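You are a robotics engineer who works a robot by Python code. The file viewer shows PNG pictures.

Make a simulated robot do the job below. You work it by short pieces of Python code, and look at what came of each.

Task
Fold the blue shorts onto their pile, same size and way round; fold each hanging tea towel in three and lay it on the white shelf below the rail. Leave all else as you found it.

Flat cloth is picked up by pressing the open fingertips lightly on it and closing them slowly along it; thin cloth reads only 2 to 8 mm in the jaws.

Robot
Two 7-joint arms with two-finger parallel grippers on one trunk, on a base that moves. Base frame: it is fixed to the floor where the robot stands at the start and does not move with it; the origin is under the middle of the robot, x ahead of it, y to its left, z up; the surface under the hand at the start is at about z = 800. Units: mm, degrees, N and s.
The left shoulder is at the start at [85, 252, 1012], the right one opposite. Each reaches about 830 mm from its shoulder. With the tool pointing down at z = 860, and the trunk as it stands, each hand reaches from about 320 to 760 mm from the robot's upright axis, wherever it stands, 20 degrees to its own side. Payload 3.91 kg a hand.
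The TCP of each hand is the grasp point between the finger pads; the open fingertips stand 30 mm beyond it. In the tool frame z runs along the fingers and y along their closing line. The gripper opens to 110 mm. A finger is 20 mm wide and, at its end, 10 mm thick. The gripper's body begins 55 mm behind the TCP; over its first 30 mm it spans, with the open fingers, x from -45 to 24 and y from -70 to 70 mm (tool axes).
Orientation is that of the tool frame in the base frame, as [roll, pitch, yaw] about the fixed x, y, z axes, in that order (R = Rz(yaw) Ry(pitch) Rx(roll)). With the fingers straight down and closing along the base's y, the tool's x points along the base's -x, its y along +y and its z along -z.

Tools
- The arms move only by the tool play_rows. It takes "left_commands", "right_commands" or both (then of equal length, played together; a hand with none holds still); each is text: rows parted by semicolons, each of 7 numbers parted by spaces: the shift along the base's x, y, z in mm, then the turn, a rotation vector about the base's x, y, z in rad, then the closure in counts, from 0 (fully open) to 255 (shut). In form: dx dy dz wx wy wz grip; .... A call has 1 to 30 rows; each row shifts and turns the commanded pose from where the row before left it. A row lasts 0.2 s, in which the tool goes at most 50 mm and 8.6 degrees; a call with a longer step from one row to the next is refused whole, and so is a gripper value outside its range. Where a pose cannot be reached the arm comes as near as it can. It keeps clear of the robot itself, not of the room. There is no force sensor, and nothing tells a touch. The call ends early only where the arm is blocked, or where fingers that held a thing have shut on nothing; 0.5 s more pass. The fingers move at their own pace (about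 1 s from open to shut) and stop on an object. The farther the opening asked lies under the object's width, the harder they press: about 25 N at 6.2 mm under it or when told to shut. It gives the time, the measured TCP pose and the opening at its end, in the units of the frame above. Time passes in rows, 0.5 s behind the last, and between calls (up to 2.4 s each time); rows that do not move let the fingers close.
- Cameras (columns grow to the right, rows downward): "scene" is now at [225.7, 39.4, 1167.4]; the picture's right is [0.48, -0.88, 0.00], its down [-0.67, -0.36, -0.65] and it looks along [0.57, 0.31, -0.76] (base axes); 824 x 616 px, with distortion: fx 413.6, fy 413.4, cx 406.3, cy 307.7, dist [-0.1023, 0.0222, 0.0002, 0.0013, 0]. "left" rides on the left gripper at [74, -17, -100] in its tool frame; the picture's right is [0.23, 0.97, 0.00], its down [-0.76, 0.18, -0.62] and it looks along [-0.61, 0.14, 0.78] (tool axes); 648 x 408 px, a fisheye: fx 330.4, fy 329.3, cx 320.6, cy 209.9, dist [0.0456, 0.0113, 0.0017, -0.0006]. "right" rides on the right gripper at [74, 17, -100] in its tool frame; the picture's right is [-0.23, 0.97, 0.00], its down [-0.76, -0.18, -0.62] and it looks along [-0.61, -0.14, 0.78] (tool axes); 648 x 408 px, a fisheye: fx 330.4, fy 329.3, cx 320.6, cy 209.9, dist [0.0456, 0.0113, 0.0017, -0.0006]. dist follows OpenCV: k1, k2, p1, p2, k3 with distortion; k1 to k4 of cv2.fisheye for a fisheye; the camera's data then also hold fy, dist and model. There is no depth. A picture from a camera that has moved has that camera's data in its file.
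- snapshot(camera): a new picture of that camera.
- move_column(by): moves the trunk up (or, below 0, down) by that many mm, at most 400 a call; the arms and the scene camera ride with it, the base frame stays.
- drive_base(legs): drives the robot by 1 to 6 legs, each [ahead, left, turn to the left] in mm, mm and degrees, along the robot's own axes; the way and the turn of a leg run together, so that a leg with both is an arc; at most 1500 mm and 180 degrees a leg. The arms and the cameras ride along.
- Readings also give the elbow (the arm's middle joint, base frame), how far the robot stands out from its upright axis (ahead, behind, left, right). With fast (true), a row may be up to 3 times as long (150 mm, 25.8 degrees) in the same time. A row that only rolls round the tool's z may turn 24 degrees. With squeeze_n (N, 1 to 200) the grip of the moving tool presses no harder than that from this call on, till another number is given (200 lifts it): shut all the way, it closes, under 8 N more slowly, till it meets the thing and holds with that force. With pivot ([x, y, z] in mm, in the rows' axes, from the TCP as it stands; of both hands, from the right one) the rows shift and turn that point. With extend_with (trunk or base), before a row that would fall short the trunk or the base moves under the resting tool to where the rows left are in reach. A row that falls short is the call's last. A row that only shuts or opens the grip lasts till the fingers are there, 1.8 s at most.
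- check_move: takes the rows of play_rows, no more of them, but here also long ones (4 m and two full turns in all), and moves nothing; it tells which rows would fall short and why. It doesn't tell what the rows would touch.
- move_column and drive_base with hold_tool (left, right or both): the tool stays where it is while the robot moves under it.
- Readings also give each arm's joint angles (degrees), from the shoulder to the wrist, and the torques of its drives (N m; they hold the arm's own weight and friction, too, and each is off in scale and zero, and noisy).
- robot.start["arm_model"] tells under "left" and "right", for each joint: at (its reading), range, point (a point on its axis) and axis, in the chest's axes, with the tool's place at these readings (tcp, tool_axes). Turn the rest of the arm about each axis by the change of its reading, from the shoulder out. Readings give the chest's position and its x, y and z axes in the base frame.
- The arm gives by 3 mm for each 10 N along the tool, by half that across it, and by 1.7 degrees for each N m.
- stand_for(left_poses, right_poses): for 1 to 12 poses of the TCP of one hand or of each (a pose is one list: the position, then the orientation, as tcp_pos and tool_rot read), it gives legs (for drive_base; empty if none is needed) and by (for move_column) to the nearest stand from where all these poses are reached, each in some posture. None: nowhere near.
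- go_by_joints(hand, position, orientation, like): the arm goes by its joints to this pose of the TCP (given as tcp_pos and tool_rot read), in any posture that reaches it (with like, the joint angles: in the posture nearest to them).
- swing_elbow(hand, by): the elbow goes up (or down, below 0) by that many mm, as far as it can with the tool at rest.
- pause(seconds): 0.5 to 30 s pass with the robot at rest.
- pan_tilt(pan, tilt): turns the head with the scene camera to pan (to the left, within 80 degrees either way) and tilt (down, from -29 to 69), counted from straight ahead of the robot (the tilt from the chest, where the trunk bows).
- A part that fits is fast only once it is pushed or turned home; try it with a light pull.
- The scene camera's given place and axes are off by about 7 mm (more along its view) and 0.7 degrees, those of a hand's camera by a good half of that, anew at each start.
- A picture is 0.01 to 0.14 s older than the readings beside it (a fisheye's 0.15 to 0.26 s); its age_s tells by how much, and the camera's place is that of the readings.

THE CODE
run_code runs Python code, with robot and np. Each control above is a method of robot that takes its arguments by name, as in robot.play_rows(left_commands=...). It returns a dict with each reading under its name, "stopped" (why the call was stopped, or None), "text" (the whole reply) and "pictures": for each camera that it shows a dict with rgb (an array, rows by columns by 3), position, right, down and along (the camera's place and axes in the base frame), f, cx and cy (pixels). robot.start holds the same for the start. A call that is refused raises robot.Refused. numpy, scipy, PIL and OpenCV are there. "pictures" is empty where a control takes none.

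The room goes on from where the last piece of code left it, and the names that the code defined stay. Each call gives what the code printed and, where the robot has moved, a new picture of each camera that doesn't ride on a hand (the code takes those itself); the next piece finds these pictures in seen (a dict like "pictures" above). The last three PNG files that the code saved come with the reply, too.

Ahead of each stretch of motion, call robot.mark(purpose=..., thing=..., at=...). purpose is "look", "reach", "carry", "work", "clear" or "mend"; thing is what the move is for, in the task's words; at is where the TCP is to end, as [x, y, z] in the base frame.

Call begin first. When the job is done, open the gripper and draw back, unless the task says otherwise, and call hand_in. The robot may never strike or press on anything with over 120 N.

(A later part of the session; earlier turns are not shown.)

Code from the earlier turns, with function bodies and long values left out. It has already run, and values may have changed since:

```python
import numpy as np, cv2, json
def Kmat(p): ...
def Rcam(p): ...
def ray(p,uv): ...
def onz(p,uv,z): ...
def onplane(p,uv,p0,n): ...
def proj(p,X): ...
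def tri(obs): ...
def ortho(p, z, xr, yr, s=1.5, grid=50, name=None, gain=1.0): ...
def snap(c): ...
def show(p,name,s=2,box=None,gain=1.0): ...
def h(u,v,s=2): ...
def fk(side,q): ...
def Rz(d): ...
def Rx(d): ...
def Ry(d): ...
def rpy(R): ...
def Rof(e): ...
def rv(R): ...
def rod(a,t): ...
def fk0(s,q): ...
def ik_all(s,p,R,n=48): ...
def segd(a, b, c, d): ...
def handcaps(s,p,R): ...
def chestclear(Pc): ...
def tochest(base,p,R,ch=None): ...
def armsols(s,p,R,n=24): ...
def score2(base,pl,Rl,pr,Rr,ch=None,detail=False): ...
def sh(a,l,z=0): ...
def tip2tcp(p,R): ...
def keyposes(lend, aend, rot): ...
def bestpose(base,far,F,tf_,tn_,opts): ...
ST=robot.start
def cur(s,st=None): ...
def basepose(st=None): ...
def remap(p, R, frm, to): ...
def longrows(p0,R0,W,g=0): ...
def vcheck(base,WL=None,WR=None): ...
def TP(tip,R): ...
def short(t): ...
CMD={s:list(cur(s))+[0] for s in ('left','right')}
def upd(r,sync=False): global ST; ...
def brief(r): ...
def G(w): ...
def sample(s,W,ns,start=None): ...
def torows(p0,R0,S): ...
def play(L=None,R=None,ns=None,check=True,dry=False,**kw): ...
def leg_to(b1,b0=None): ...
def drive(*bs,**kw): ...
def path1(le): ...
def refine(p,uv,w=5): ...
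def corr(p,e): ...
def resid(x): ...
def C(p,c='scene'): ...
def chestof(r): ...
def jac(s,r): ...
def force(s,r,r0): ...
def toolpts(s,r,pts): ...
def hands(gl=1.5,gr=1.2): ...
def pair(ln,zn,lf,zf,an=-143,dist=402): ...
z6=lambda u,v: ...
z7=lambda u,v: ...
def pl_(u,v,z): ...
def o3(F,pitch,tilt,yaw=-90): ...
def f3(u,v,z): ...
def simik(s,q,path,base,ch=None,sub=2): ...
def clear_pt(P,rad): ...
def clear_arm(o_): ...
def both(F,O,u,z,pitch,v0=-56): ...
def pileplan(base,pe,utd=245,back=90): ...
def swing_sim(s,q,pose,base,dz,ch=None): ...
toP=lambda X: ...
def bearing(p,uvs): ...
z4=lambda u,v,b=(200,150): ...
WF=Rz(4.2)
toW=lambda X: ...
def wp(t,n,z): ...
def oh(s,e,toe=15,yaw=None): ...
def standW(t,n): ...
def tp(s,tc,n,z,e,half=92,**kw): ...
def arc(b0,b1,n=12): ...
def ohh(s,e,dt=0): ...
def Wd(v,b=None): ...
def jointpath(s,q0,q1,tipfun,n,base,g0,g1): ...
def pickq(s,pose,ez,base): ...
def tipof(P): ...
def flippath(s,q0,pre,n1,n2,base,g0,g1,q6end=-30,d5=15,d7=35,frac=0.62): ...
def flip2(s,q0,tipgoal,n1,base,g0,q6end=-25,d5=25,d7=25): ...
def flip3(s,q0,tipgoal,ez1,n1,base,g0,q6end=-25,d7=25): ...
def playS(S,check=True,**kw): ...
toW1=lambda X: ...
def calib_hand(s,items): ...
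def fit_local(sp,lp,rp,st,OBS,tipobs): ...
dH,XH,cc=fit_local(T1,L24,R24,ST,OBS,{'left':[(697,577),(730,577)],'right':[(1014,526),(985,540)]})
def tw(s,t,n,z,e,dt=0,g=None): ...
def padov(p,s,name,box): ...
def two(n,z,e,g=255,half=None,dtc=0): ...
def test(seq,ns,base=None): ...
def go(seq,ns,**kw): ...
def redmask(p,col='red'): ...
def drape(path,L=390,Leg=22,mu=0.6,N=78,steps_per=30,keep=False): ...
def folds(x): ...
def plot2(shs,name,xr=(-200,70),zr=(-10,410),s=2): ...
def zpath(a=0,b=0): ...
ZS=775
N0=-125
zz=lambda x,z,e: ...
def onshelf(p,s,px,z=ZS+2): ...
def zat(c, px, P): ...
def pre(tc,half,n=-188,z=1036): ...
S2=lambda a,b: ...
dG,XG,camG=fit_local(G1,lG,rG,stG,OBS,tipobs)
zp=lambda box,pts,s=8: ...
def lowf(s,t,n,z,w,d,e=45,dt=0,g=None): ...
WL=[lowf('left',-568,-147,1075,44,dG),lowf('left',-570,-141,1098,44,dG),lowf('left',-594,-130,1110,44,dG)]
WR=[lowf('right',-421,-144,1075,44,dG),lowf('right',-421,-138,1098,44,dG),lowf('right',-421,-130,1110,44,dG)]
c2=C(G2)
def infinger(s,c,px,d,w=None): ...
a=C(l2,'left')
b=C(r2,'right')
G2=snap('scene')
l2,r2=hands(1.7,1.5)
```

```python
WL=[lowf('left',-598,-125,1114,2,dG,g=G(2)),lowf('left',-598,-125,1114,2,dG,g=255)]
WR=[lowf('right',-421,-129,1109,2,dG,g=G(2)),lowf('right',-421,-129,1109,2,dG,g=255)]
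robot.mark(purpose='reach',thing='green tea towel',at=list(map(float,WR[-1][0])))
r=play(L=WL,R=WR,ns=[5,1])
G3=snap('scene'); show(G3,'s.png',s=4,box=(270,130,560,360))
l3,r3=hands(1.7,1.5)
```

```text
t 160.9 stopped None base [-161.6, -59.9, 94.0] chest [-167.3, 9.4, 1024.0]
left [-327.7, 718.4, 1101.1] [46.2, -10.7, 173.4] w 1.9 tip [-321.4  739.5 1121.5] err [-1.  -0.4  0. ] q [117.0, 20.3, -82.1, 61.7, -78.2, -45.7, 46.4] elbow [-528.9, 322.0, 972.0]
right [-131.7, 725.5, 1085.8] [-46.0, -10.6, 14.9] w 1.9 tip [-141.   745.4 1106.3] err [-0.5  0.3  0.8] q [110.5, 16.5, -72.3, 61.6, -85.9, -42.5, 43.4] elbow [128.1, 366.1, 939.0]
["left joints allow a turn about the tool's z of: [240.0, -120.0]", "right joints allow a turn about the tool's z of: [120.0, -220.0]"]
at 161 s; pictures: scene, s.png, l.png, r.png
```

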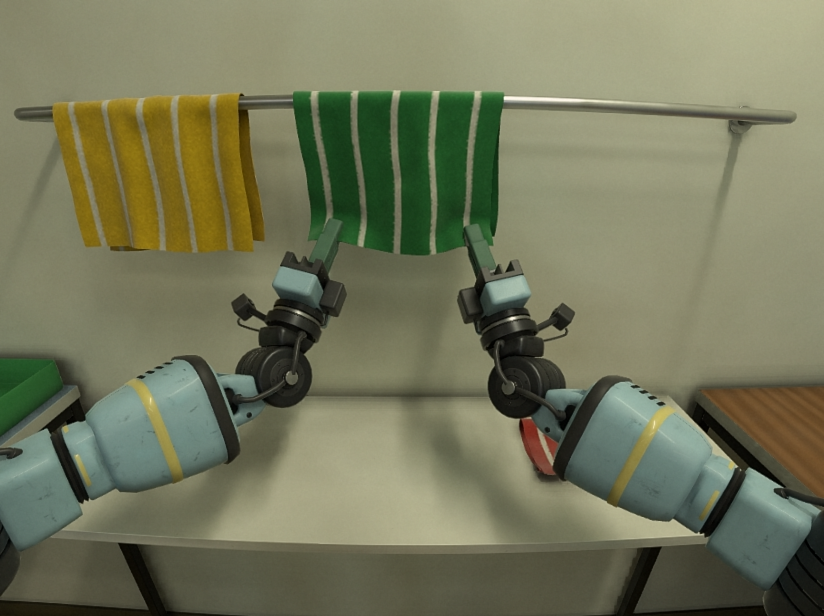

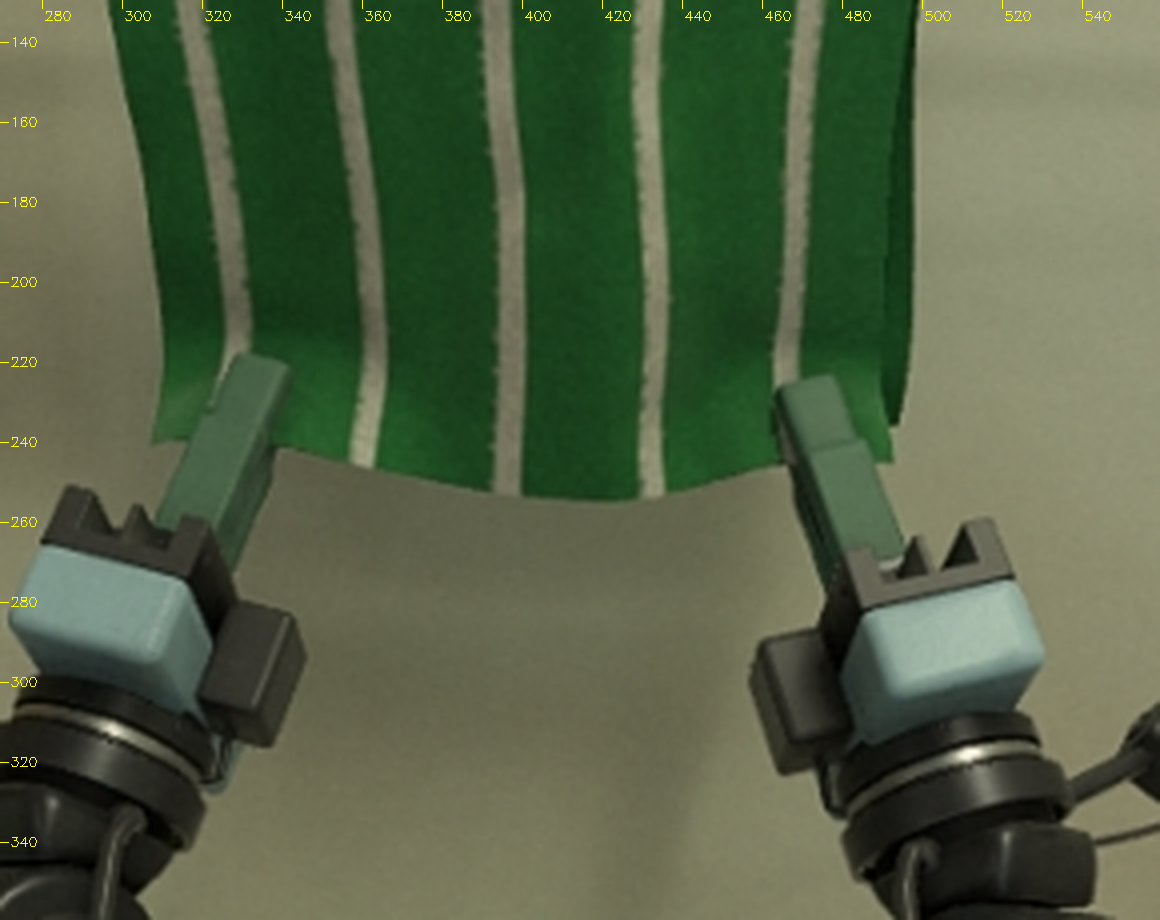

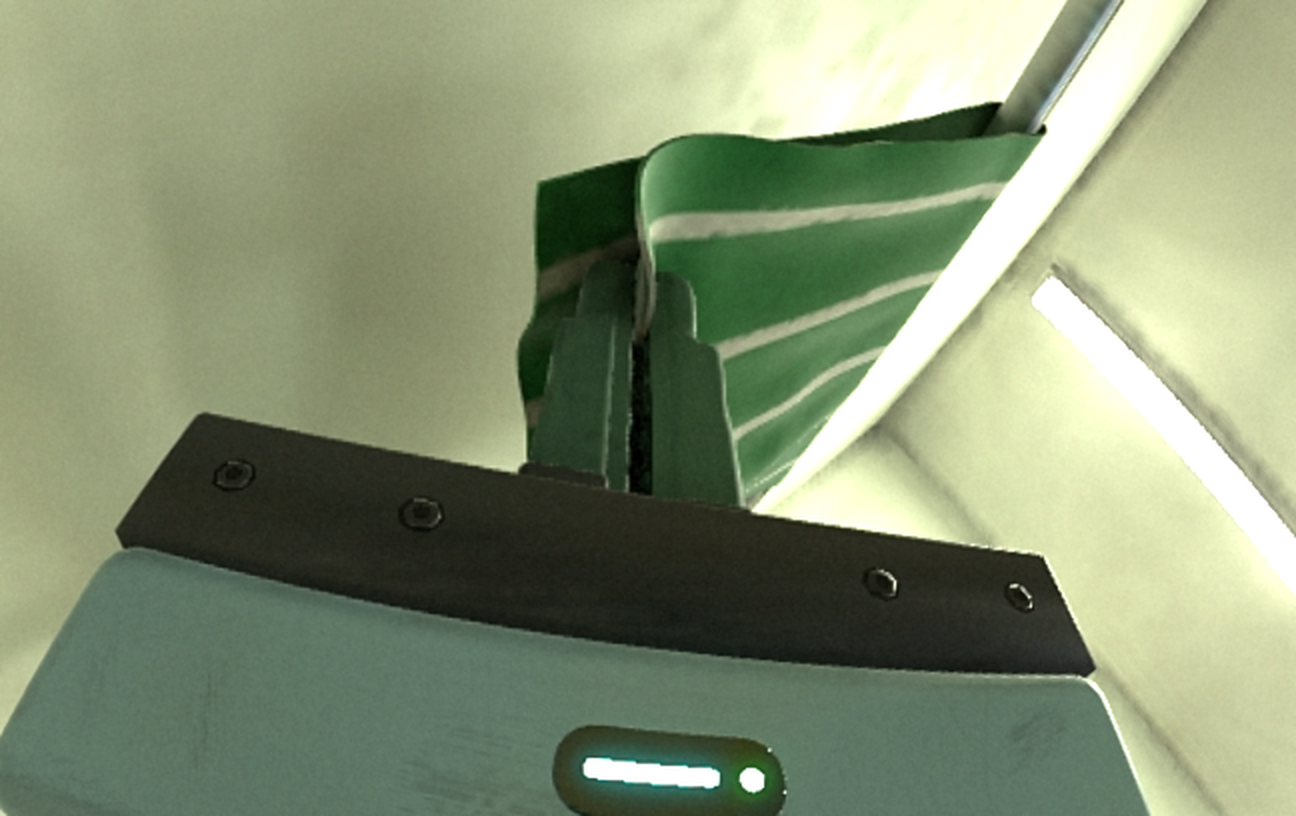

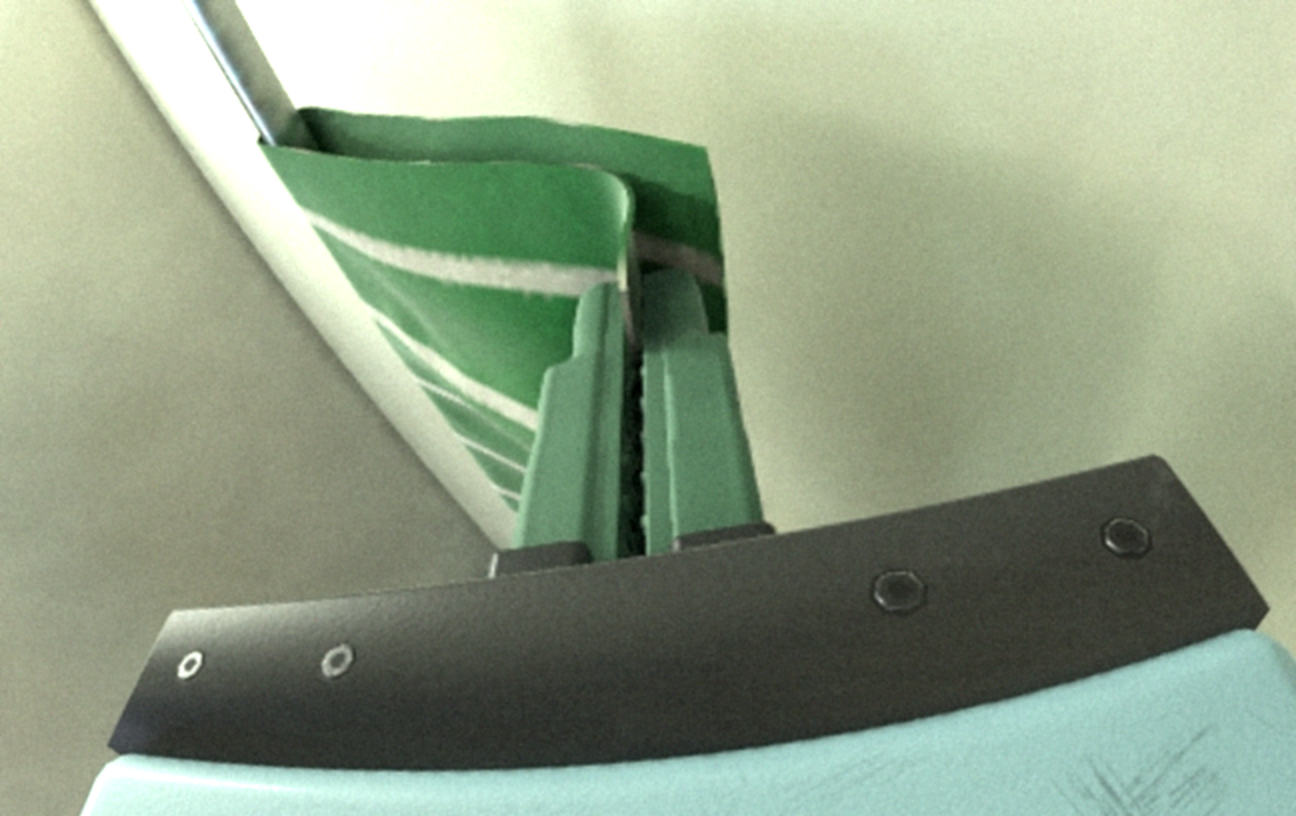

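```python
c3=C(G3)
print('left corner,hem,stripe,edge',infinger('left',c3,[(307.3,240),(315,239),(340,241.3),(328,216),(310,218)],dG,0))
print('right',infinger('right',c3,[(492.5,244.7),(486,244.5),(464,245.3),(466,222),(489.5,224)],dG,0))
HOLD=dict(tc=-509.5,half=93,dt={'left':2.0,'right':-2.0},off={'left':np.array([-3.,4.,9.]),'right':np.array([-1.5,0,-1.])})
seq=[(-200,1135,35),(-310,1190,12),(-385,1250,-15)]
test(seq,[5,5,8])
```

```text
left corner,hem,stripe,edge ([[-636.0, -145.0, 1096.0], [-626.0, -144.0, 1097.0], [-592.0, -146.0, 1095.0], [-612.0, -118.0, 1123.0], [-636.0, -120.0, 1121.0]], [[28.0, -35.0], [19.0, -31.0], [-14.0, -25.0], [15.0, 8.0], [38.0, -1.0]])
right ([[-393.0, -148.0, 1092.0], [-401.0, -148.0, 1092.0], [-430.0, -149.0, 1091.0], [-426.0, -123.0, 1117.0], [-394.0, -125.0, 1115.0]], [[21.0, -33.0], [13.0, -30.0], [-15.0, -24.0], [-2.0, 9.0], [28.0, -1.0]])
every row is in reach
left lim 18 elbows [[-906, -544, 973], [-944, -569, 1062], [-920, -588, 1156]]
right lim 14 elbows [[-124, -544, 925], [-92, -546, 1010], [-130, -546, 1114]]
at 161 s; pictures: scene
```

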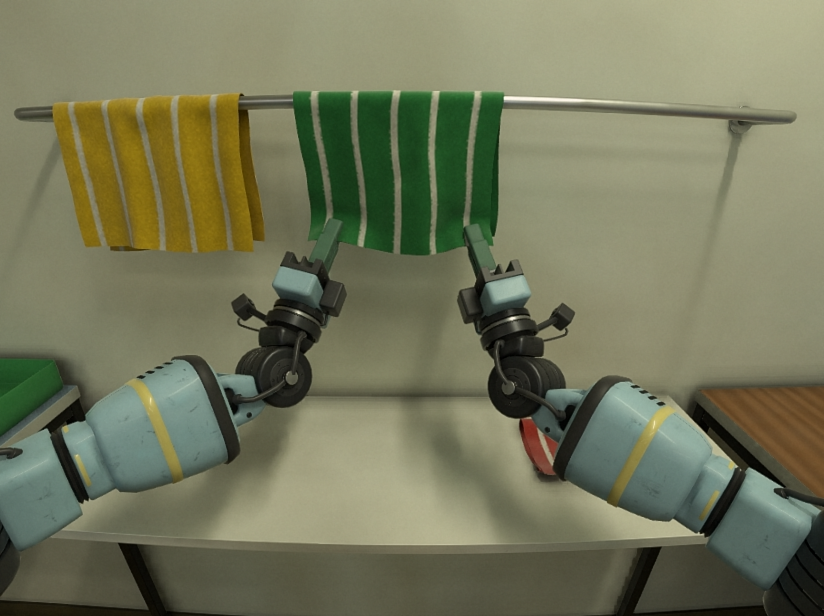

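```python
HOLD.update(half=91.3,off={'left':np.array([-3.,4.,9.5]),'right':np.array([-1.5,0,-1.5])})
for last in [(-400,1250,-15),(-395,1240,-15),(-400,1225,-12)]:
    print(last); test([(-200,1135,35),(-310,1185,12),last],[5,5,8])
```

```text
(-400, 1250, -15)
right hand would fall short: row 3 (row 3: the arm would meet the robot's body; short by 5.0 mm and 1.0 degrees; the last pose is in reach with the trunk moved by 50.0 mm; with extend_with the robot looks for a place from which the rows are in reach)
left lim 17 elbows [[-905, -544, 973], [-943, -568, 1059], [-919, -589, 1159]]
right lim 12 elbows [[-126, -543, 925], [-93, -546, 1006], [-134, -545, 1116]]
(-395, 1240, -15)
every row is in reach
left lim 19 elbows [[-905, -544, 973], [-943, -568, 1059], [-921, -587, 1153]]
right lim 12 elbows [[-126, -543, 925], [-93, -546, 1006], [-131, -544, 1108]]
(-400, 1225, -12)
every row is in reach
left lim 20 elbows [[-905, -544, 973], [-943, -568, 1059], [-929, -586, 1142]]
right lim 13 elbows [[-126, -543, 925], [-93, -546, 1006], [-124, -542, 1095]]
at 161 s; pictures: scene
```

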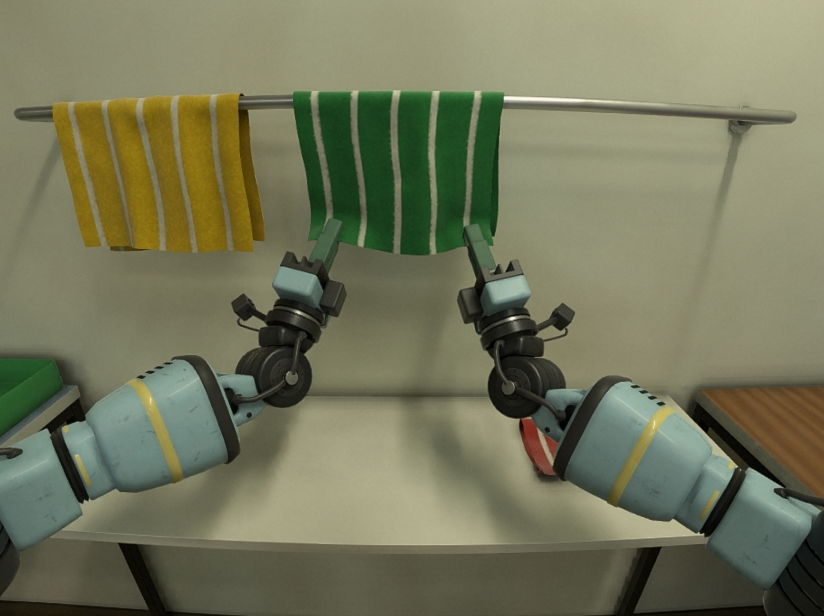

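```python
seq=[(-200,1135,35),(-310,1185,12),(-398,1225,-13)]
robot.mark(purpose='carry',thing='green tea towel',at=list(map(float,two(*seq[-1])[1][0])))
r=go(seq,[5,5,8])
G4=snap('scene'); l4,r4=hands(1.5,1.3)
```

```text
t 165.4 stopped None base [-161.6, -59.9, 94.0] chest [-167.3, 9.4, 1024.5]
left [-308.1, 432.9, 1241.0] [102.4, 2.7, 171.4] w 1.9 tip [-303.4  461.8 1234.6] err [-1.1 -1.  -0.1] q [150.3, 36.9, -62.5, 120.5, 55.8, -89.7, -20.4] elbow [-615.0, 245.0, 1145.9]
right [-110.6, 444.4, 1231.0] [-102.8, 3.0, 17.0] w 1.9 tip [-119.5  472.3 1224.4] err [-1.  -0.   0.9] q [138.8, 26.9, -50.6, 120.5, 47.1, -100.5, -25.2] elbow [193.0, 345.1, 1105.1]
["left joints allow a turn about the tool's z of: [160.0, -220.0]", "right joints allow a turn about the tool's z of: [210.0, -160.0]"]
at 166 s; pictures: scene, l.png, r.png
```

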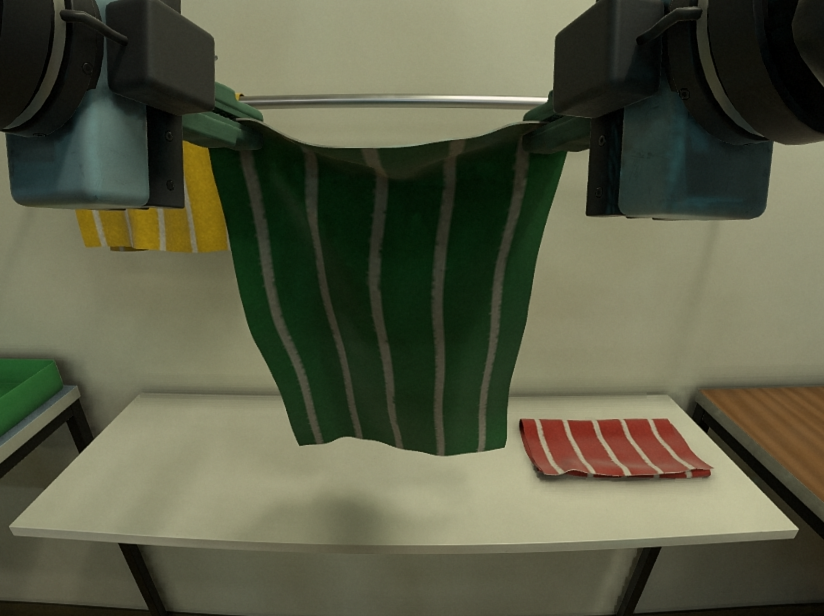

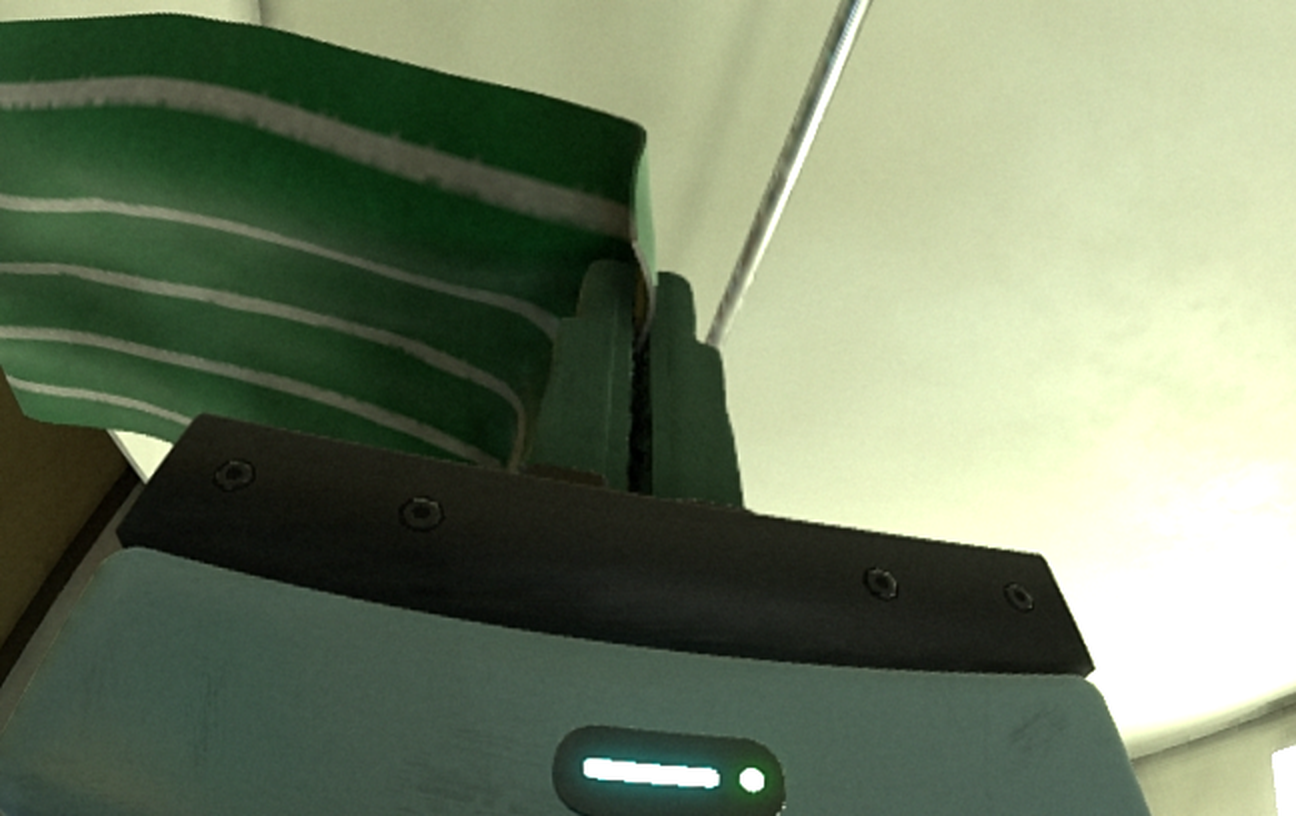

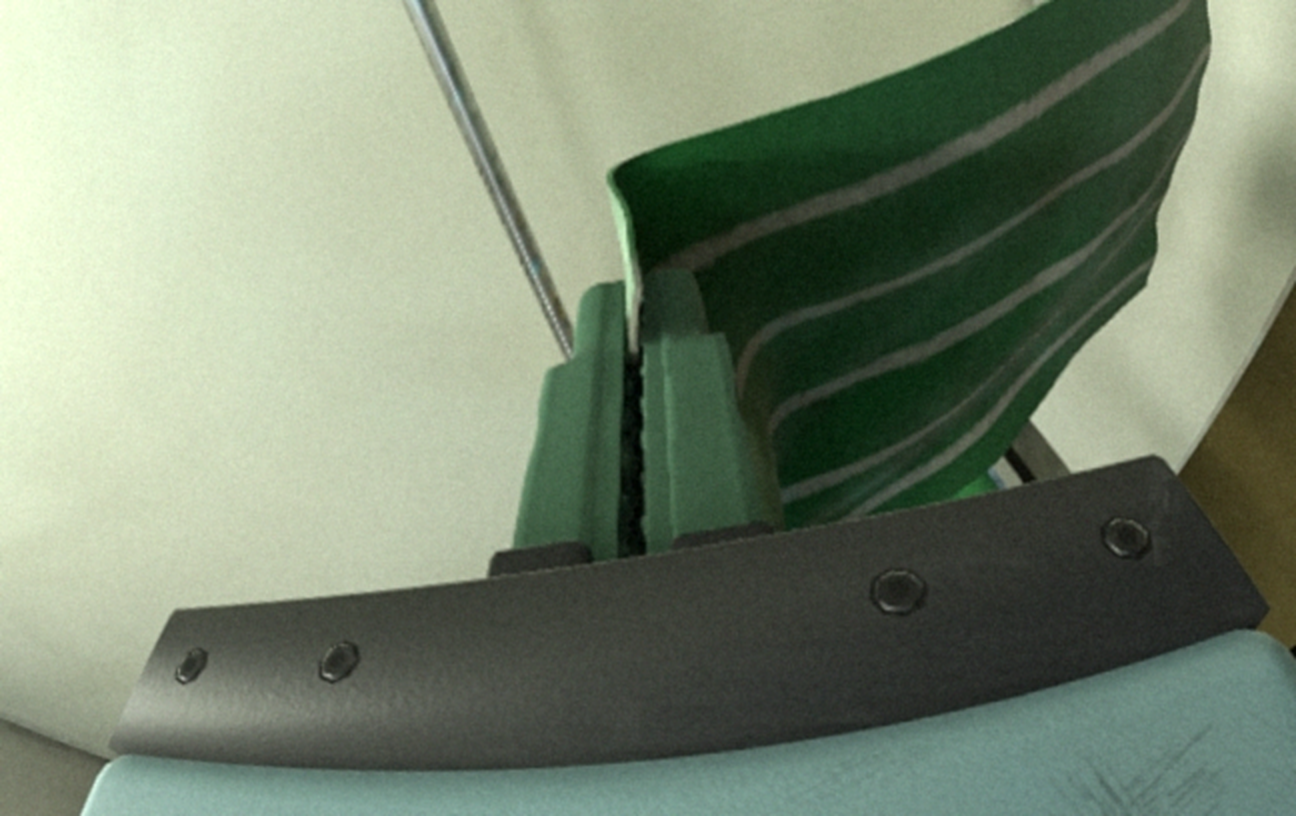

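```python
robot.mark(purpose='carry',thing='green tea towel',at=list(map(float,two(*zz(14,384,-15))[1][0])))
r=go([zz(14,384,-15)],[16])
G5=snap('scene'); show(G5,'s.png',s=3,box=(240,140,600,480)); l5,r5=hands(1.5,1.3)
```

```text
t 170.1 stopped None base [-161.6, -59.9, 94.0] chest [-166.9, 9.6, 1023.5]
left [-329.7, 719.7, 1176.0] [104.5, 3.3, 171.5] w 1.9 tip [-325.   748.4 1168.5] err [-1.7 -0.7 -0.1] q [137.6, 19.8, -71.7, 64.5, 48.2, -51.6, -46.9] elbow [-526.9, 315.1, 1091.2]
right [-131.7, 731.0, 1165.1] [-104.5, 3.5, 17.0] w 1.9 tip [-140.6  758.6 1157.6] err [-1.1  0.1  0. ] q [130.2, 14.3, -58.7, 64.7, 38.3, -56.8, -50.6] elbow [118.2, 371.9, 1057.2]
["left joints allow a turn about the tool's z of: [140.0, -260.0]", "right joints allow a turn about the tool's z of: [230.0, -140.0]"]
at 171 s; pictures: scene, s.png, l.png, r.png
```

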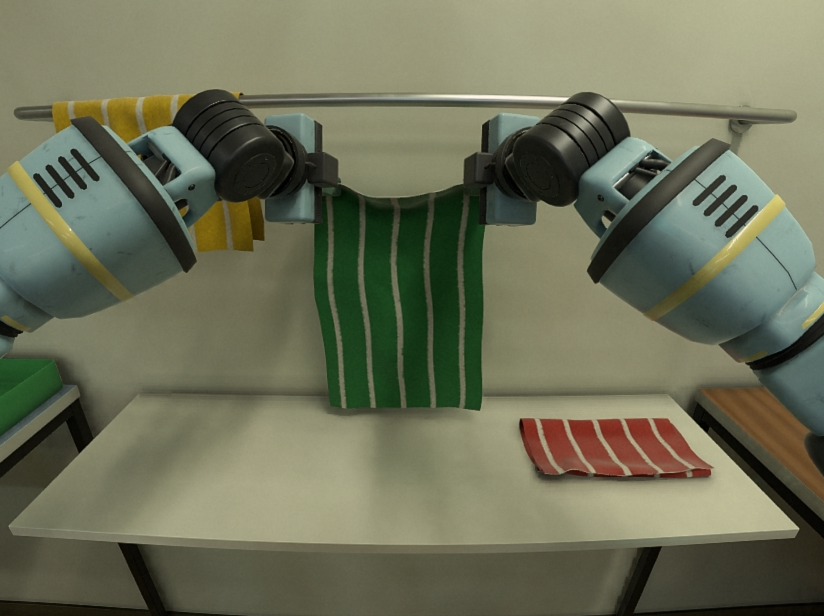

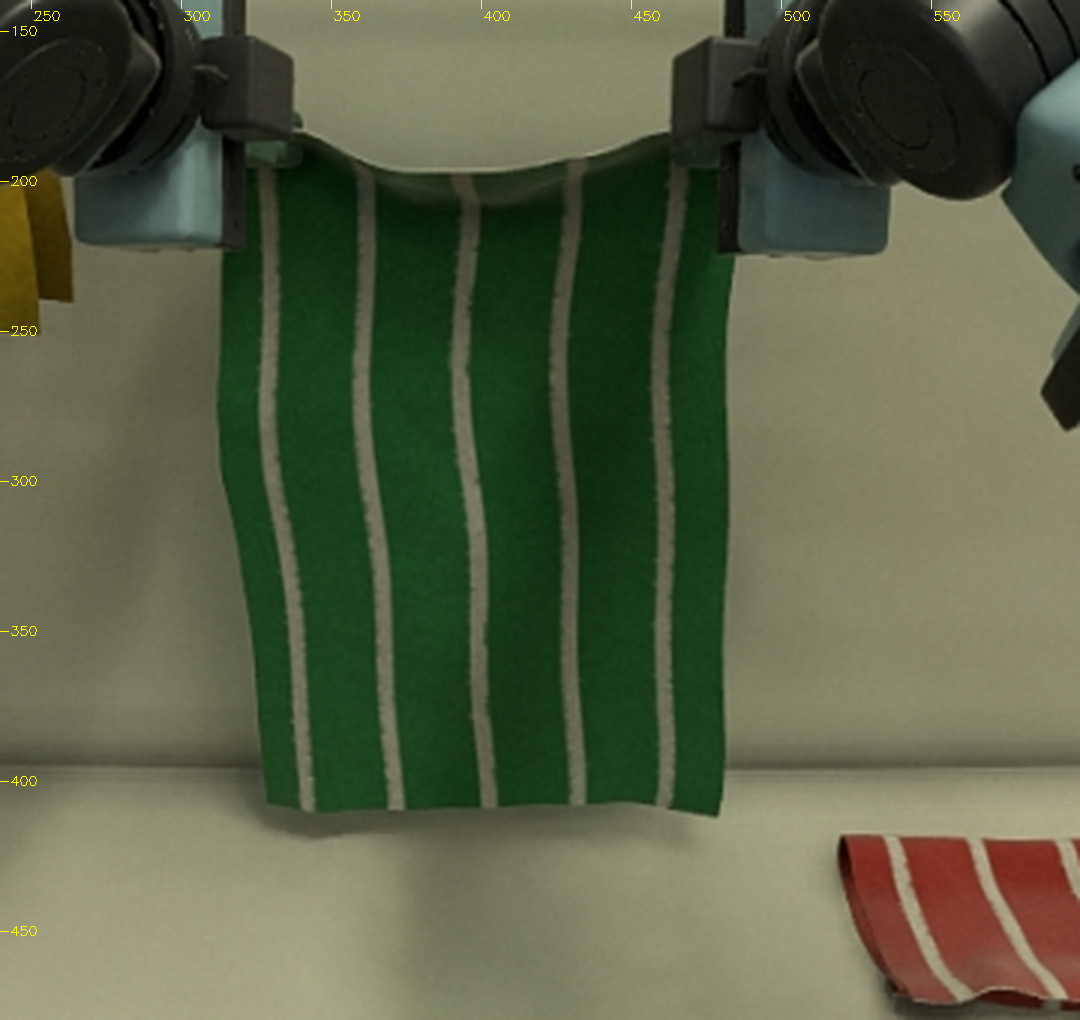

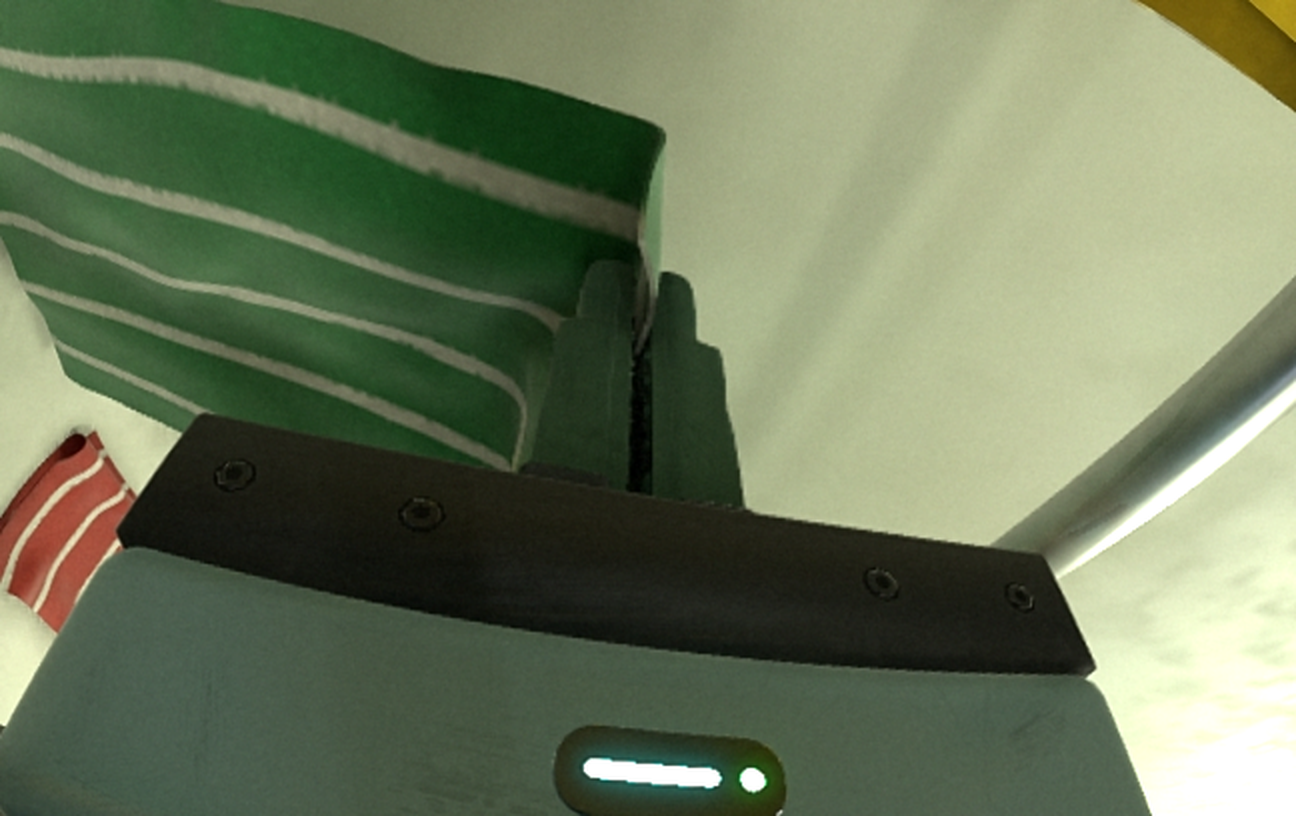

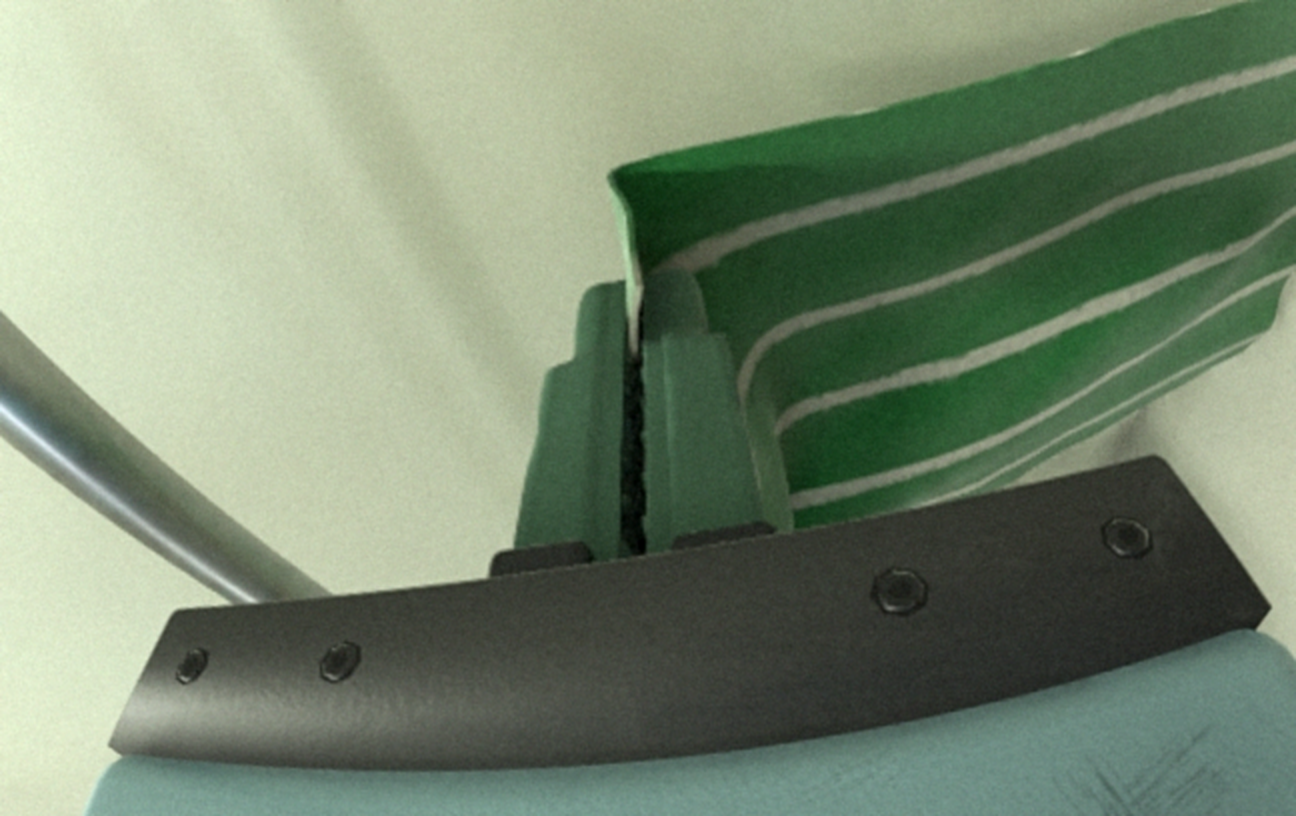

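```python
G6=seen['scene']; show(G6,'s.png',s=4,box=(280,330,540,450))
c5=C(G5); a=C(l5,'left'); a['position']=a['position']+dG['left']; b=C(r5,'right'); b['position']=b['position']+dG['right']
print('BRight',toW1(tri([(c5,(479,411.5)),(a,h(65,376))])[0]))
print('BLeft',toW1(tri([(c5,(328.7,407)),(b,h(1270,328))])[0]))
print('top edges',toW(onplane(c5,[(313.3,225),(484,225)],wp(0,-105,0),WF[:,1])))
```

```text
BRight [-380.5 -109.6  804. ]
BLeft [-629.3  -95.8  784.2]
top edges [[-636. -105. 1107.]
 [-398. -105. 1109.]]
at 171 s; pictures: s.png
```

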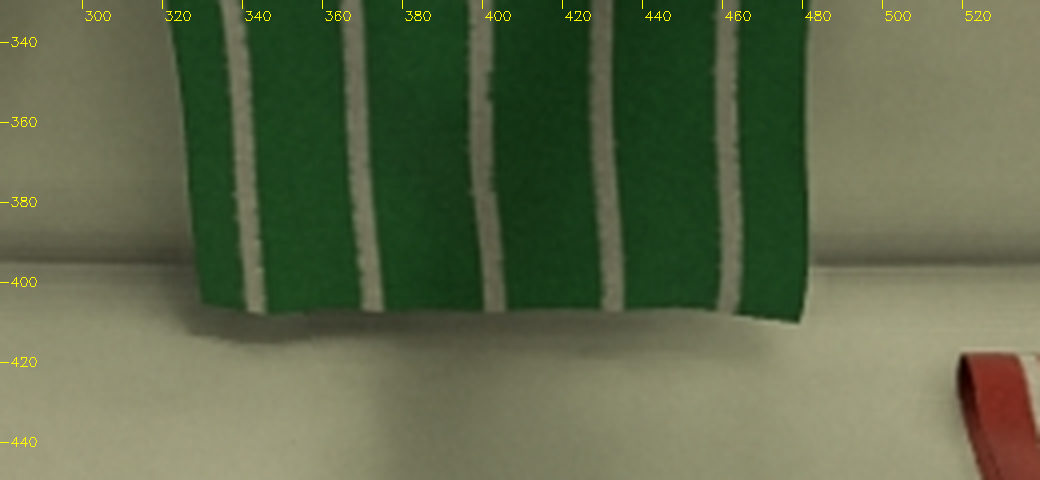

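```python
c6=C(G6); im=G6['rgb'].astype(float)
for v in (205,230,260,290,320,350,380,402):
    row=im[v-1:v+2].mean(0); gm=(row[:,1]>row[:,0]*1.45)&(row[:,1]>row[:,2]*1.4)
    us=np.where(gm[290:510])[0]+290
    lum=row[:,0]; seg=lum[385:412]; w=np.clip(seg-np.median(seg)-10,0,None); um=385+(w*np.arange(len(seg))).sum()/w.sum()
    X=toW(onplane(c6,[(us.min()-.5,v),(um,v),(us.max()+.5,v)],wp(0,-102,0),WF[:,1]))
    print(v,X[:,0],X[1,2],(X[0,0]+X[2,0])/2)
print(toW(onplane(c6,[(329.5,405),(343,407.5),(372,407.3),(403,407.3),(432,407),(461,408),(479.3,410)],wp(0,-102,0),WF[:,1])))
```

```text
205 [-623. -520. -406.] 1135.0 -514.5
230 [-635. -521. -398.] 1100.0 -516.5
260 [-640. -525. -397.] 1056.0 -518.5
290 [-642. -522. -393.] 1010.0 -517.5
320 [-638. -516. -389.] 962.0 -513.5
350 [-634. -516. -388.] 910.0 -511.0
380 [-634. -514. -382.] 855.0 -508.0
402 [-634. -510. -381.] 812.0 -507.5
[[-634. -102.  803.]
 [-612. -102.  798.]
 [-562. -102.  800.]
 [-510. -102.  801.]
 [-461. -102.  802.]
 [-413. -102.  800.]
 [-381. -102.  796.]]
at 171 s; pictures: none, as the robot has not moved
```

```python
HOLD['off']['left']=np.array([-3.,4.,12.5])
seq=[zz(-6,358,-15),zz(-48,322,-15),zz(-120,243,-18)]
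robot.mark(purpose='work',thing='green tea towel',at=list(map(float,two(*seq[-1])[1][0])))
r=go(seq,[3,3,6])
G7=snap('scene'); show(G7,'s.png',s=3,box=(240,260,600,540)); l7,r7=hands(1.5,1.3)
```

```text
t 174.3 stopped None base [-161.6, -59.9, 94.0] chest [-167.0, 9.6, 1024.3]
left [-319.4, 586.4, 1038.7] [107.5, 4.1, 171.8] w 1.9 tip [-314.7  614.6 1029.7] err [-1.2 -0.8 -0.8] q [124.4, 37.5, -74.5, 110.7, 31.1, -67.5, -20.0] elbow [-617.9, 276.9, 1017.1]
right [-121.7, 598.0, 1025.4] [-107.5, 4.1, 16.6] w 1.9 tip [-130.5  625.2 1016.4] err [-0.8  0.3 -0.1] q [112.7, 30.4, -62.6, 110.1, 24.8, -73.4, -27.5] elbow [208.1, 349.2, 962.1]
["left joints allow a turn about the tool's z of: [190.0, -250.0]", "right joints allow a turn about the tool's z of: [190.0, -200.0]"]
at 175 s; pictures: scene, s.png, l.png, r.png
```

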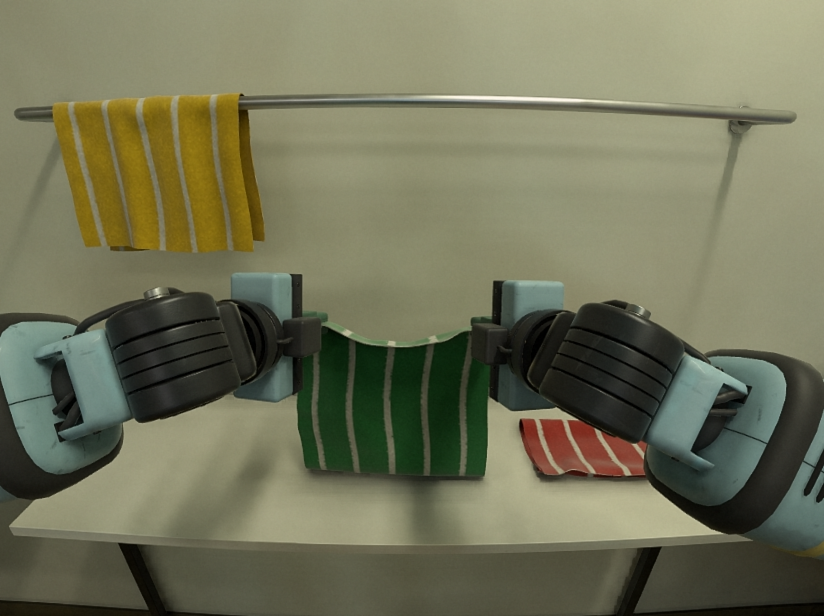

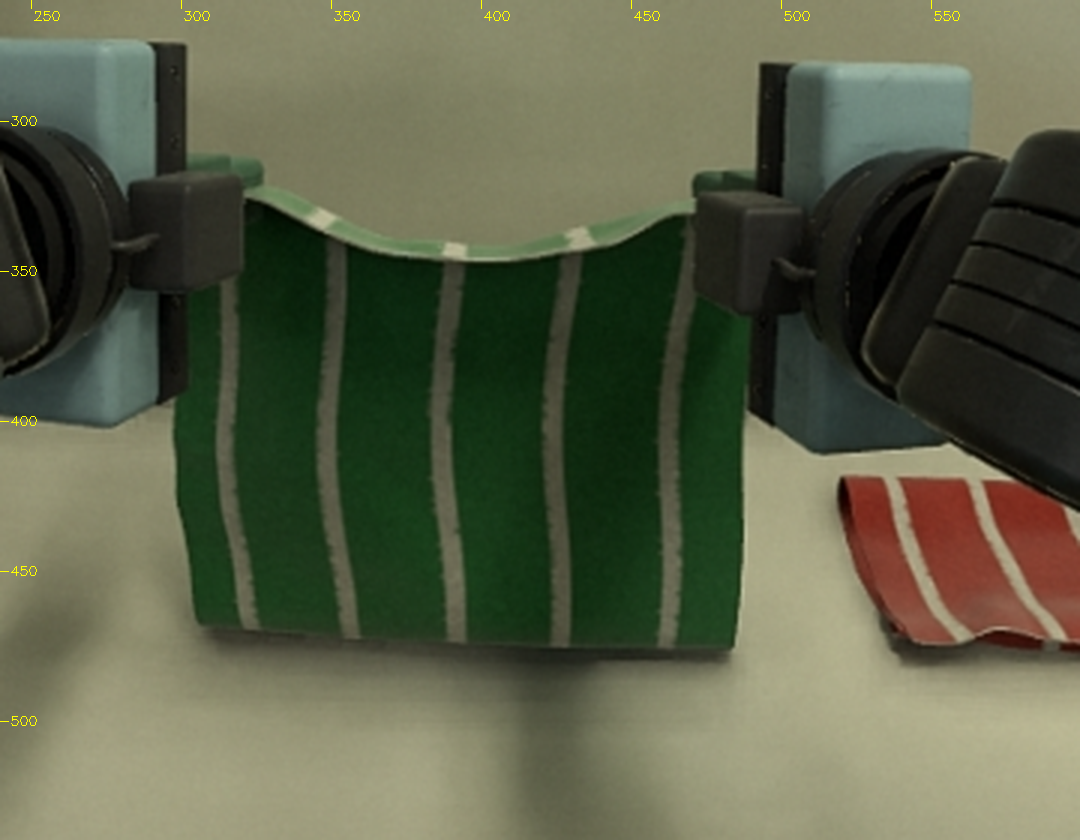

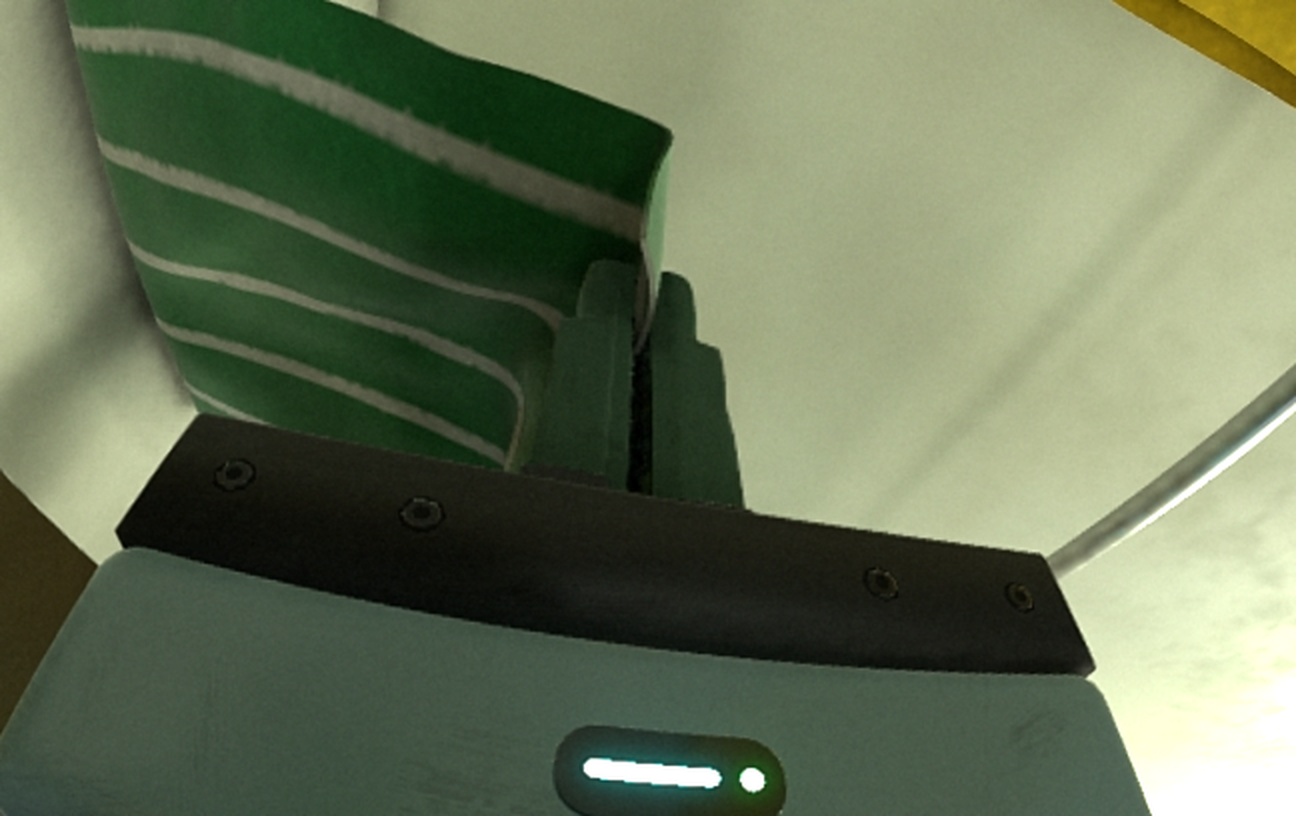

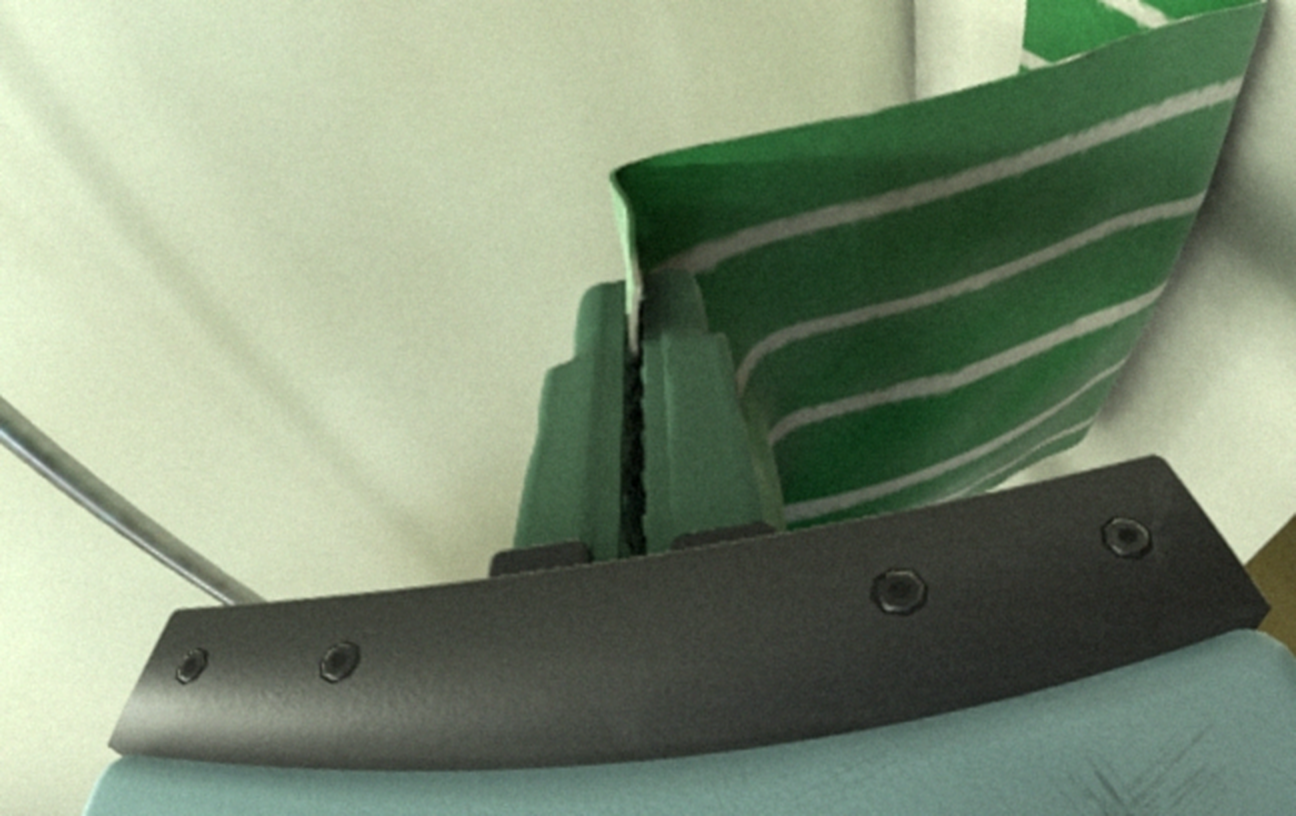

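```python
dH0={k:v.copy() for k,v in dH.items()}
dH.update(dG)
print('right: free',onshelf(r7,'right',[(1026,2),(1022,62),(1020,73)]),'stripe',onshelf(r7,'right',[(1112,0),(1160,22)]),'wall',onshelf(r7,'right',[(914,50)],ZS))
print('left wall',onshelf(l7,'left',[(378,8)],ZS))
c7=C(G7)
print('bend',toW(onz(c7,[(305.5,468),(322,469.3),(356,472.3),(391.5,473.7),(426.5,475),(462,475.3),(484,475.7)],ZS+8)))
print('wall scene',toW(onz(c7,[(230,395),(600,396)],ZS)))
show(l7,'a.png',s=8,box=(120,0,240,50),gain=2)
```

```text
right: free [[-439.0, -120.0], [-471.0, -121.0], [-477.0, -120.0]] stripe [[-423.0, -169.0], [-423.0, -194.0]] wall [[-496.0, -31.0]]
left wall [[-556.0, -29.0]]
bend [[-648. -228.  783.]
 [-624. -229.  783.]
 [-574. -233.  783.]
 [-524. -234.  783.]
 [-474. -236.  783.]
 [-424. -236.  783.]
 [-393. -237.  783.]]
wall scene [[-839.  -39.  775.]
 [-138.  -29.  775.]]
at 175 s; pictures: a.png
```

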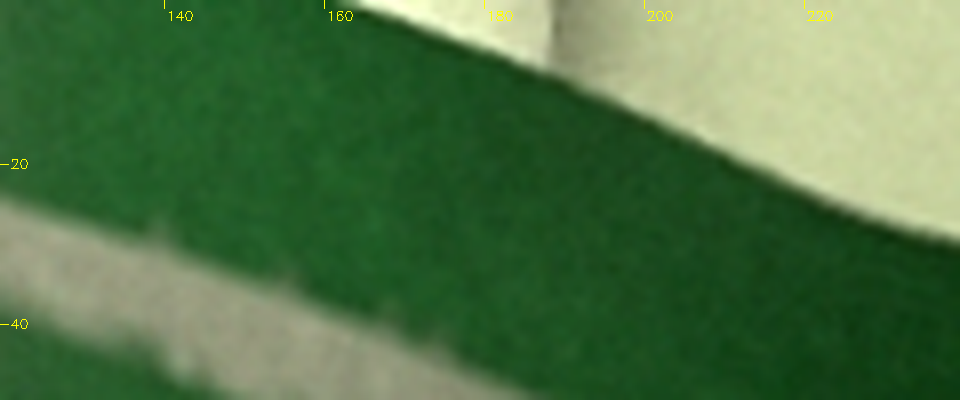

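```python
dH.update(dH0)
print('bend at z+2',toW(onz(c7,[(305.5,468),(391.5,473.7),(484,475.7)],ZS+2)), toW1(c7['position']))
def sil(sh,cam):
    x,z=sh; n=x+N0; m=z<60; return (n+(n-cam[0])*(z-2)/(cam[1]-z))[m].min()
for L_,dz,lab in ((368,-1,'red right'),(368,-7,'red left'),(360,0,'g'),(366,0,'g'),(354,0,'g')):
    path=[(14,386+dz,-15),(-8,360+dz,-15),(-50,325+dz,-15),(-122,245+dz,-18)] if lab!='g' else [(14,384,-15),(-6,358,-15),(-48,322,-15),(-120,243,-18)]
    o=drape(path,L=L_,Leg=19); x,z=o[-1]
    print(lab,L_,'free',round(x[-1]+N0),'sil',round(sil(o[-1],(-693,447))),'len',round(x[-1]+N0-sil(o[-1],(-693,447))))
print('R cam bend',onshelf(r7,'right',[(1262,10),(1238,88),(1202,205),(1163,290),(1125,365)]))
print('L cam bend',onshelf(l7,'left',[(72,30),(100,142),(130,247),(158,320)]))
```

```text
bend at z+2 [[-650. -221.  777.]
 [-524. -228.  777.]
 [-391. -231.  777.]] [-498.1 -676.1 1221.4]
red right 368 free -116 sil -237 len 121
red left 368 free -111 sil -238 len 127
g 360 free -120 sil -234 len 114
g 366 free -116 sil -236 len 120
g 354 free -126 sil -234 len 108
R cam bend [[-401.0, -231.0], [-432.0, -231.0], [-486.0, -232.0], [-536.0, -230.0], [-592.0, -228.0]]
L cam bend [[-613.0, -222.0], [-563.0, -224.0], [-507.0, -227.0], [-459.0, -227.0]]
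at 175 s; pictures: none, as the robot has not moved
```

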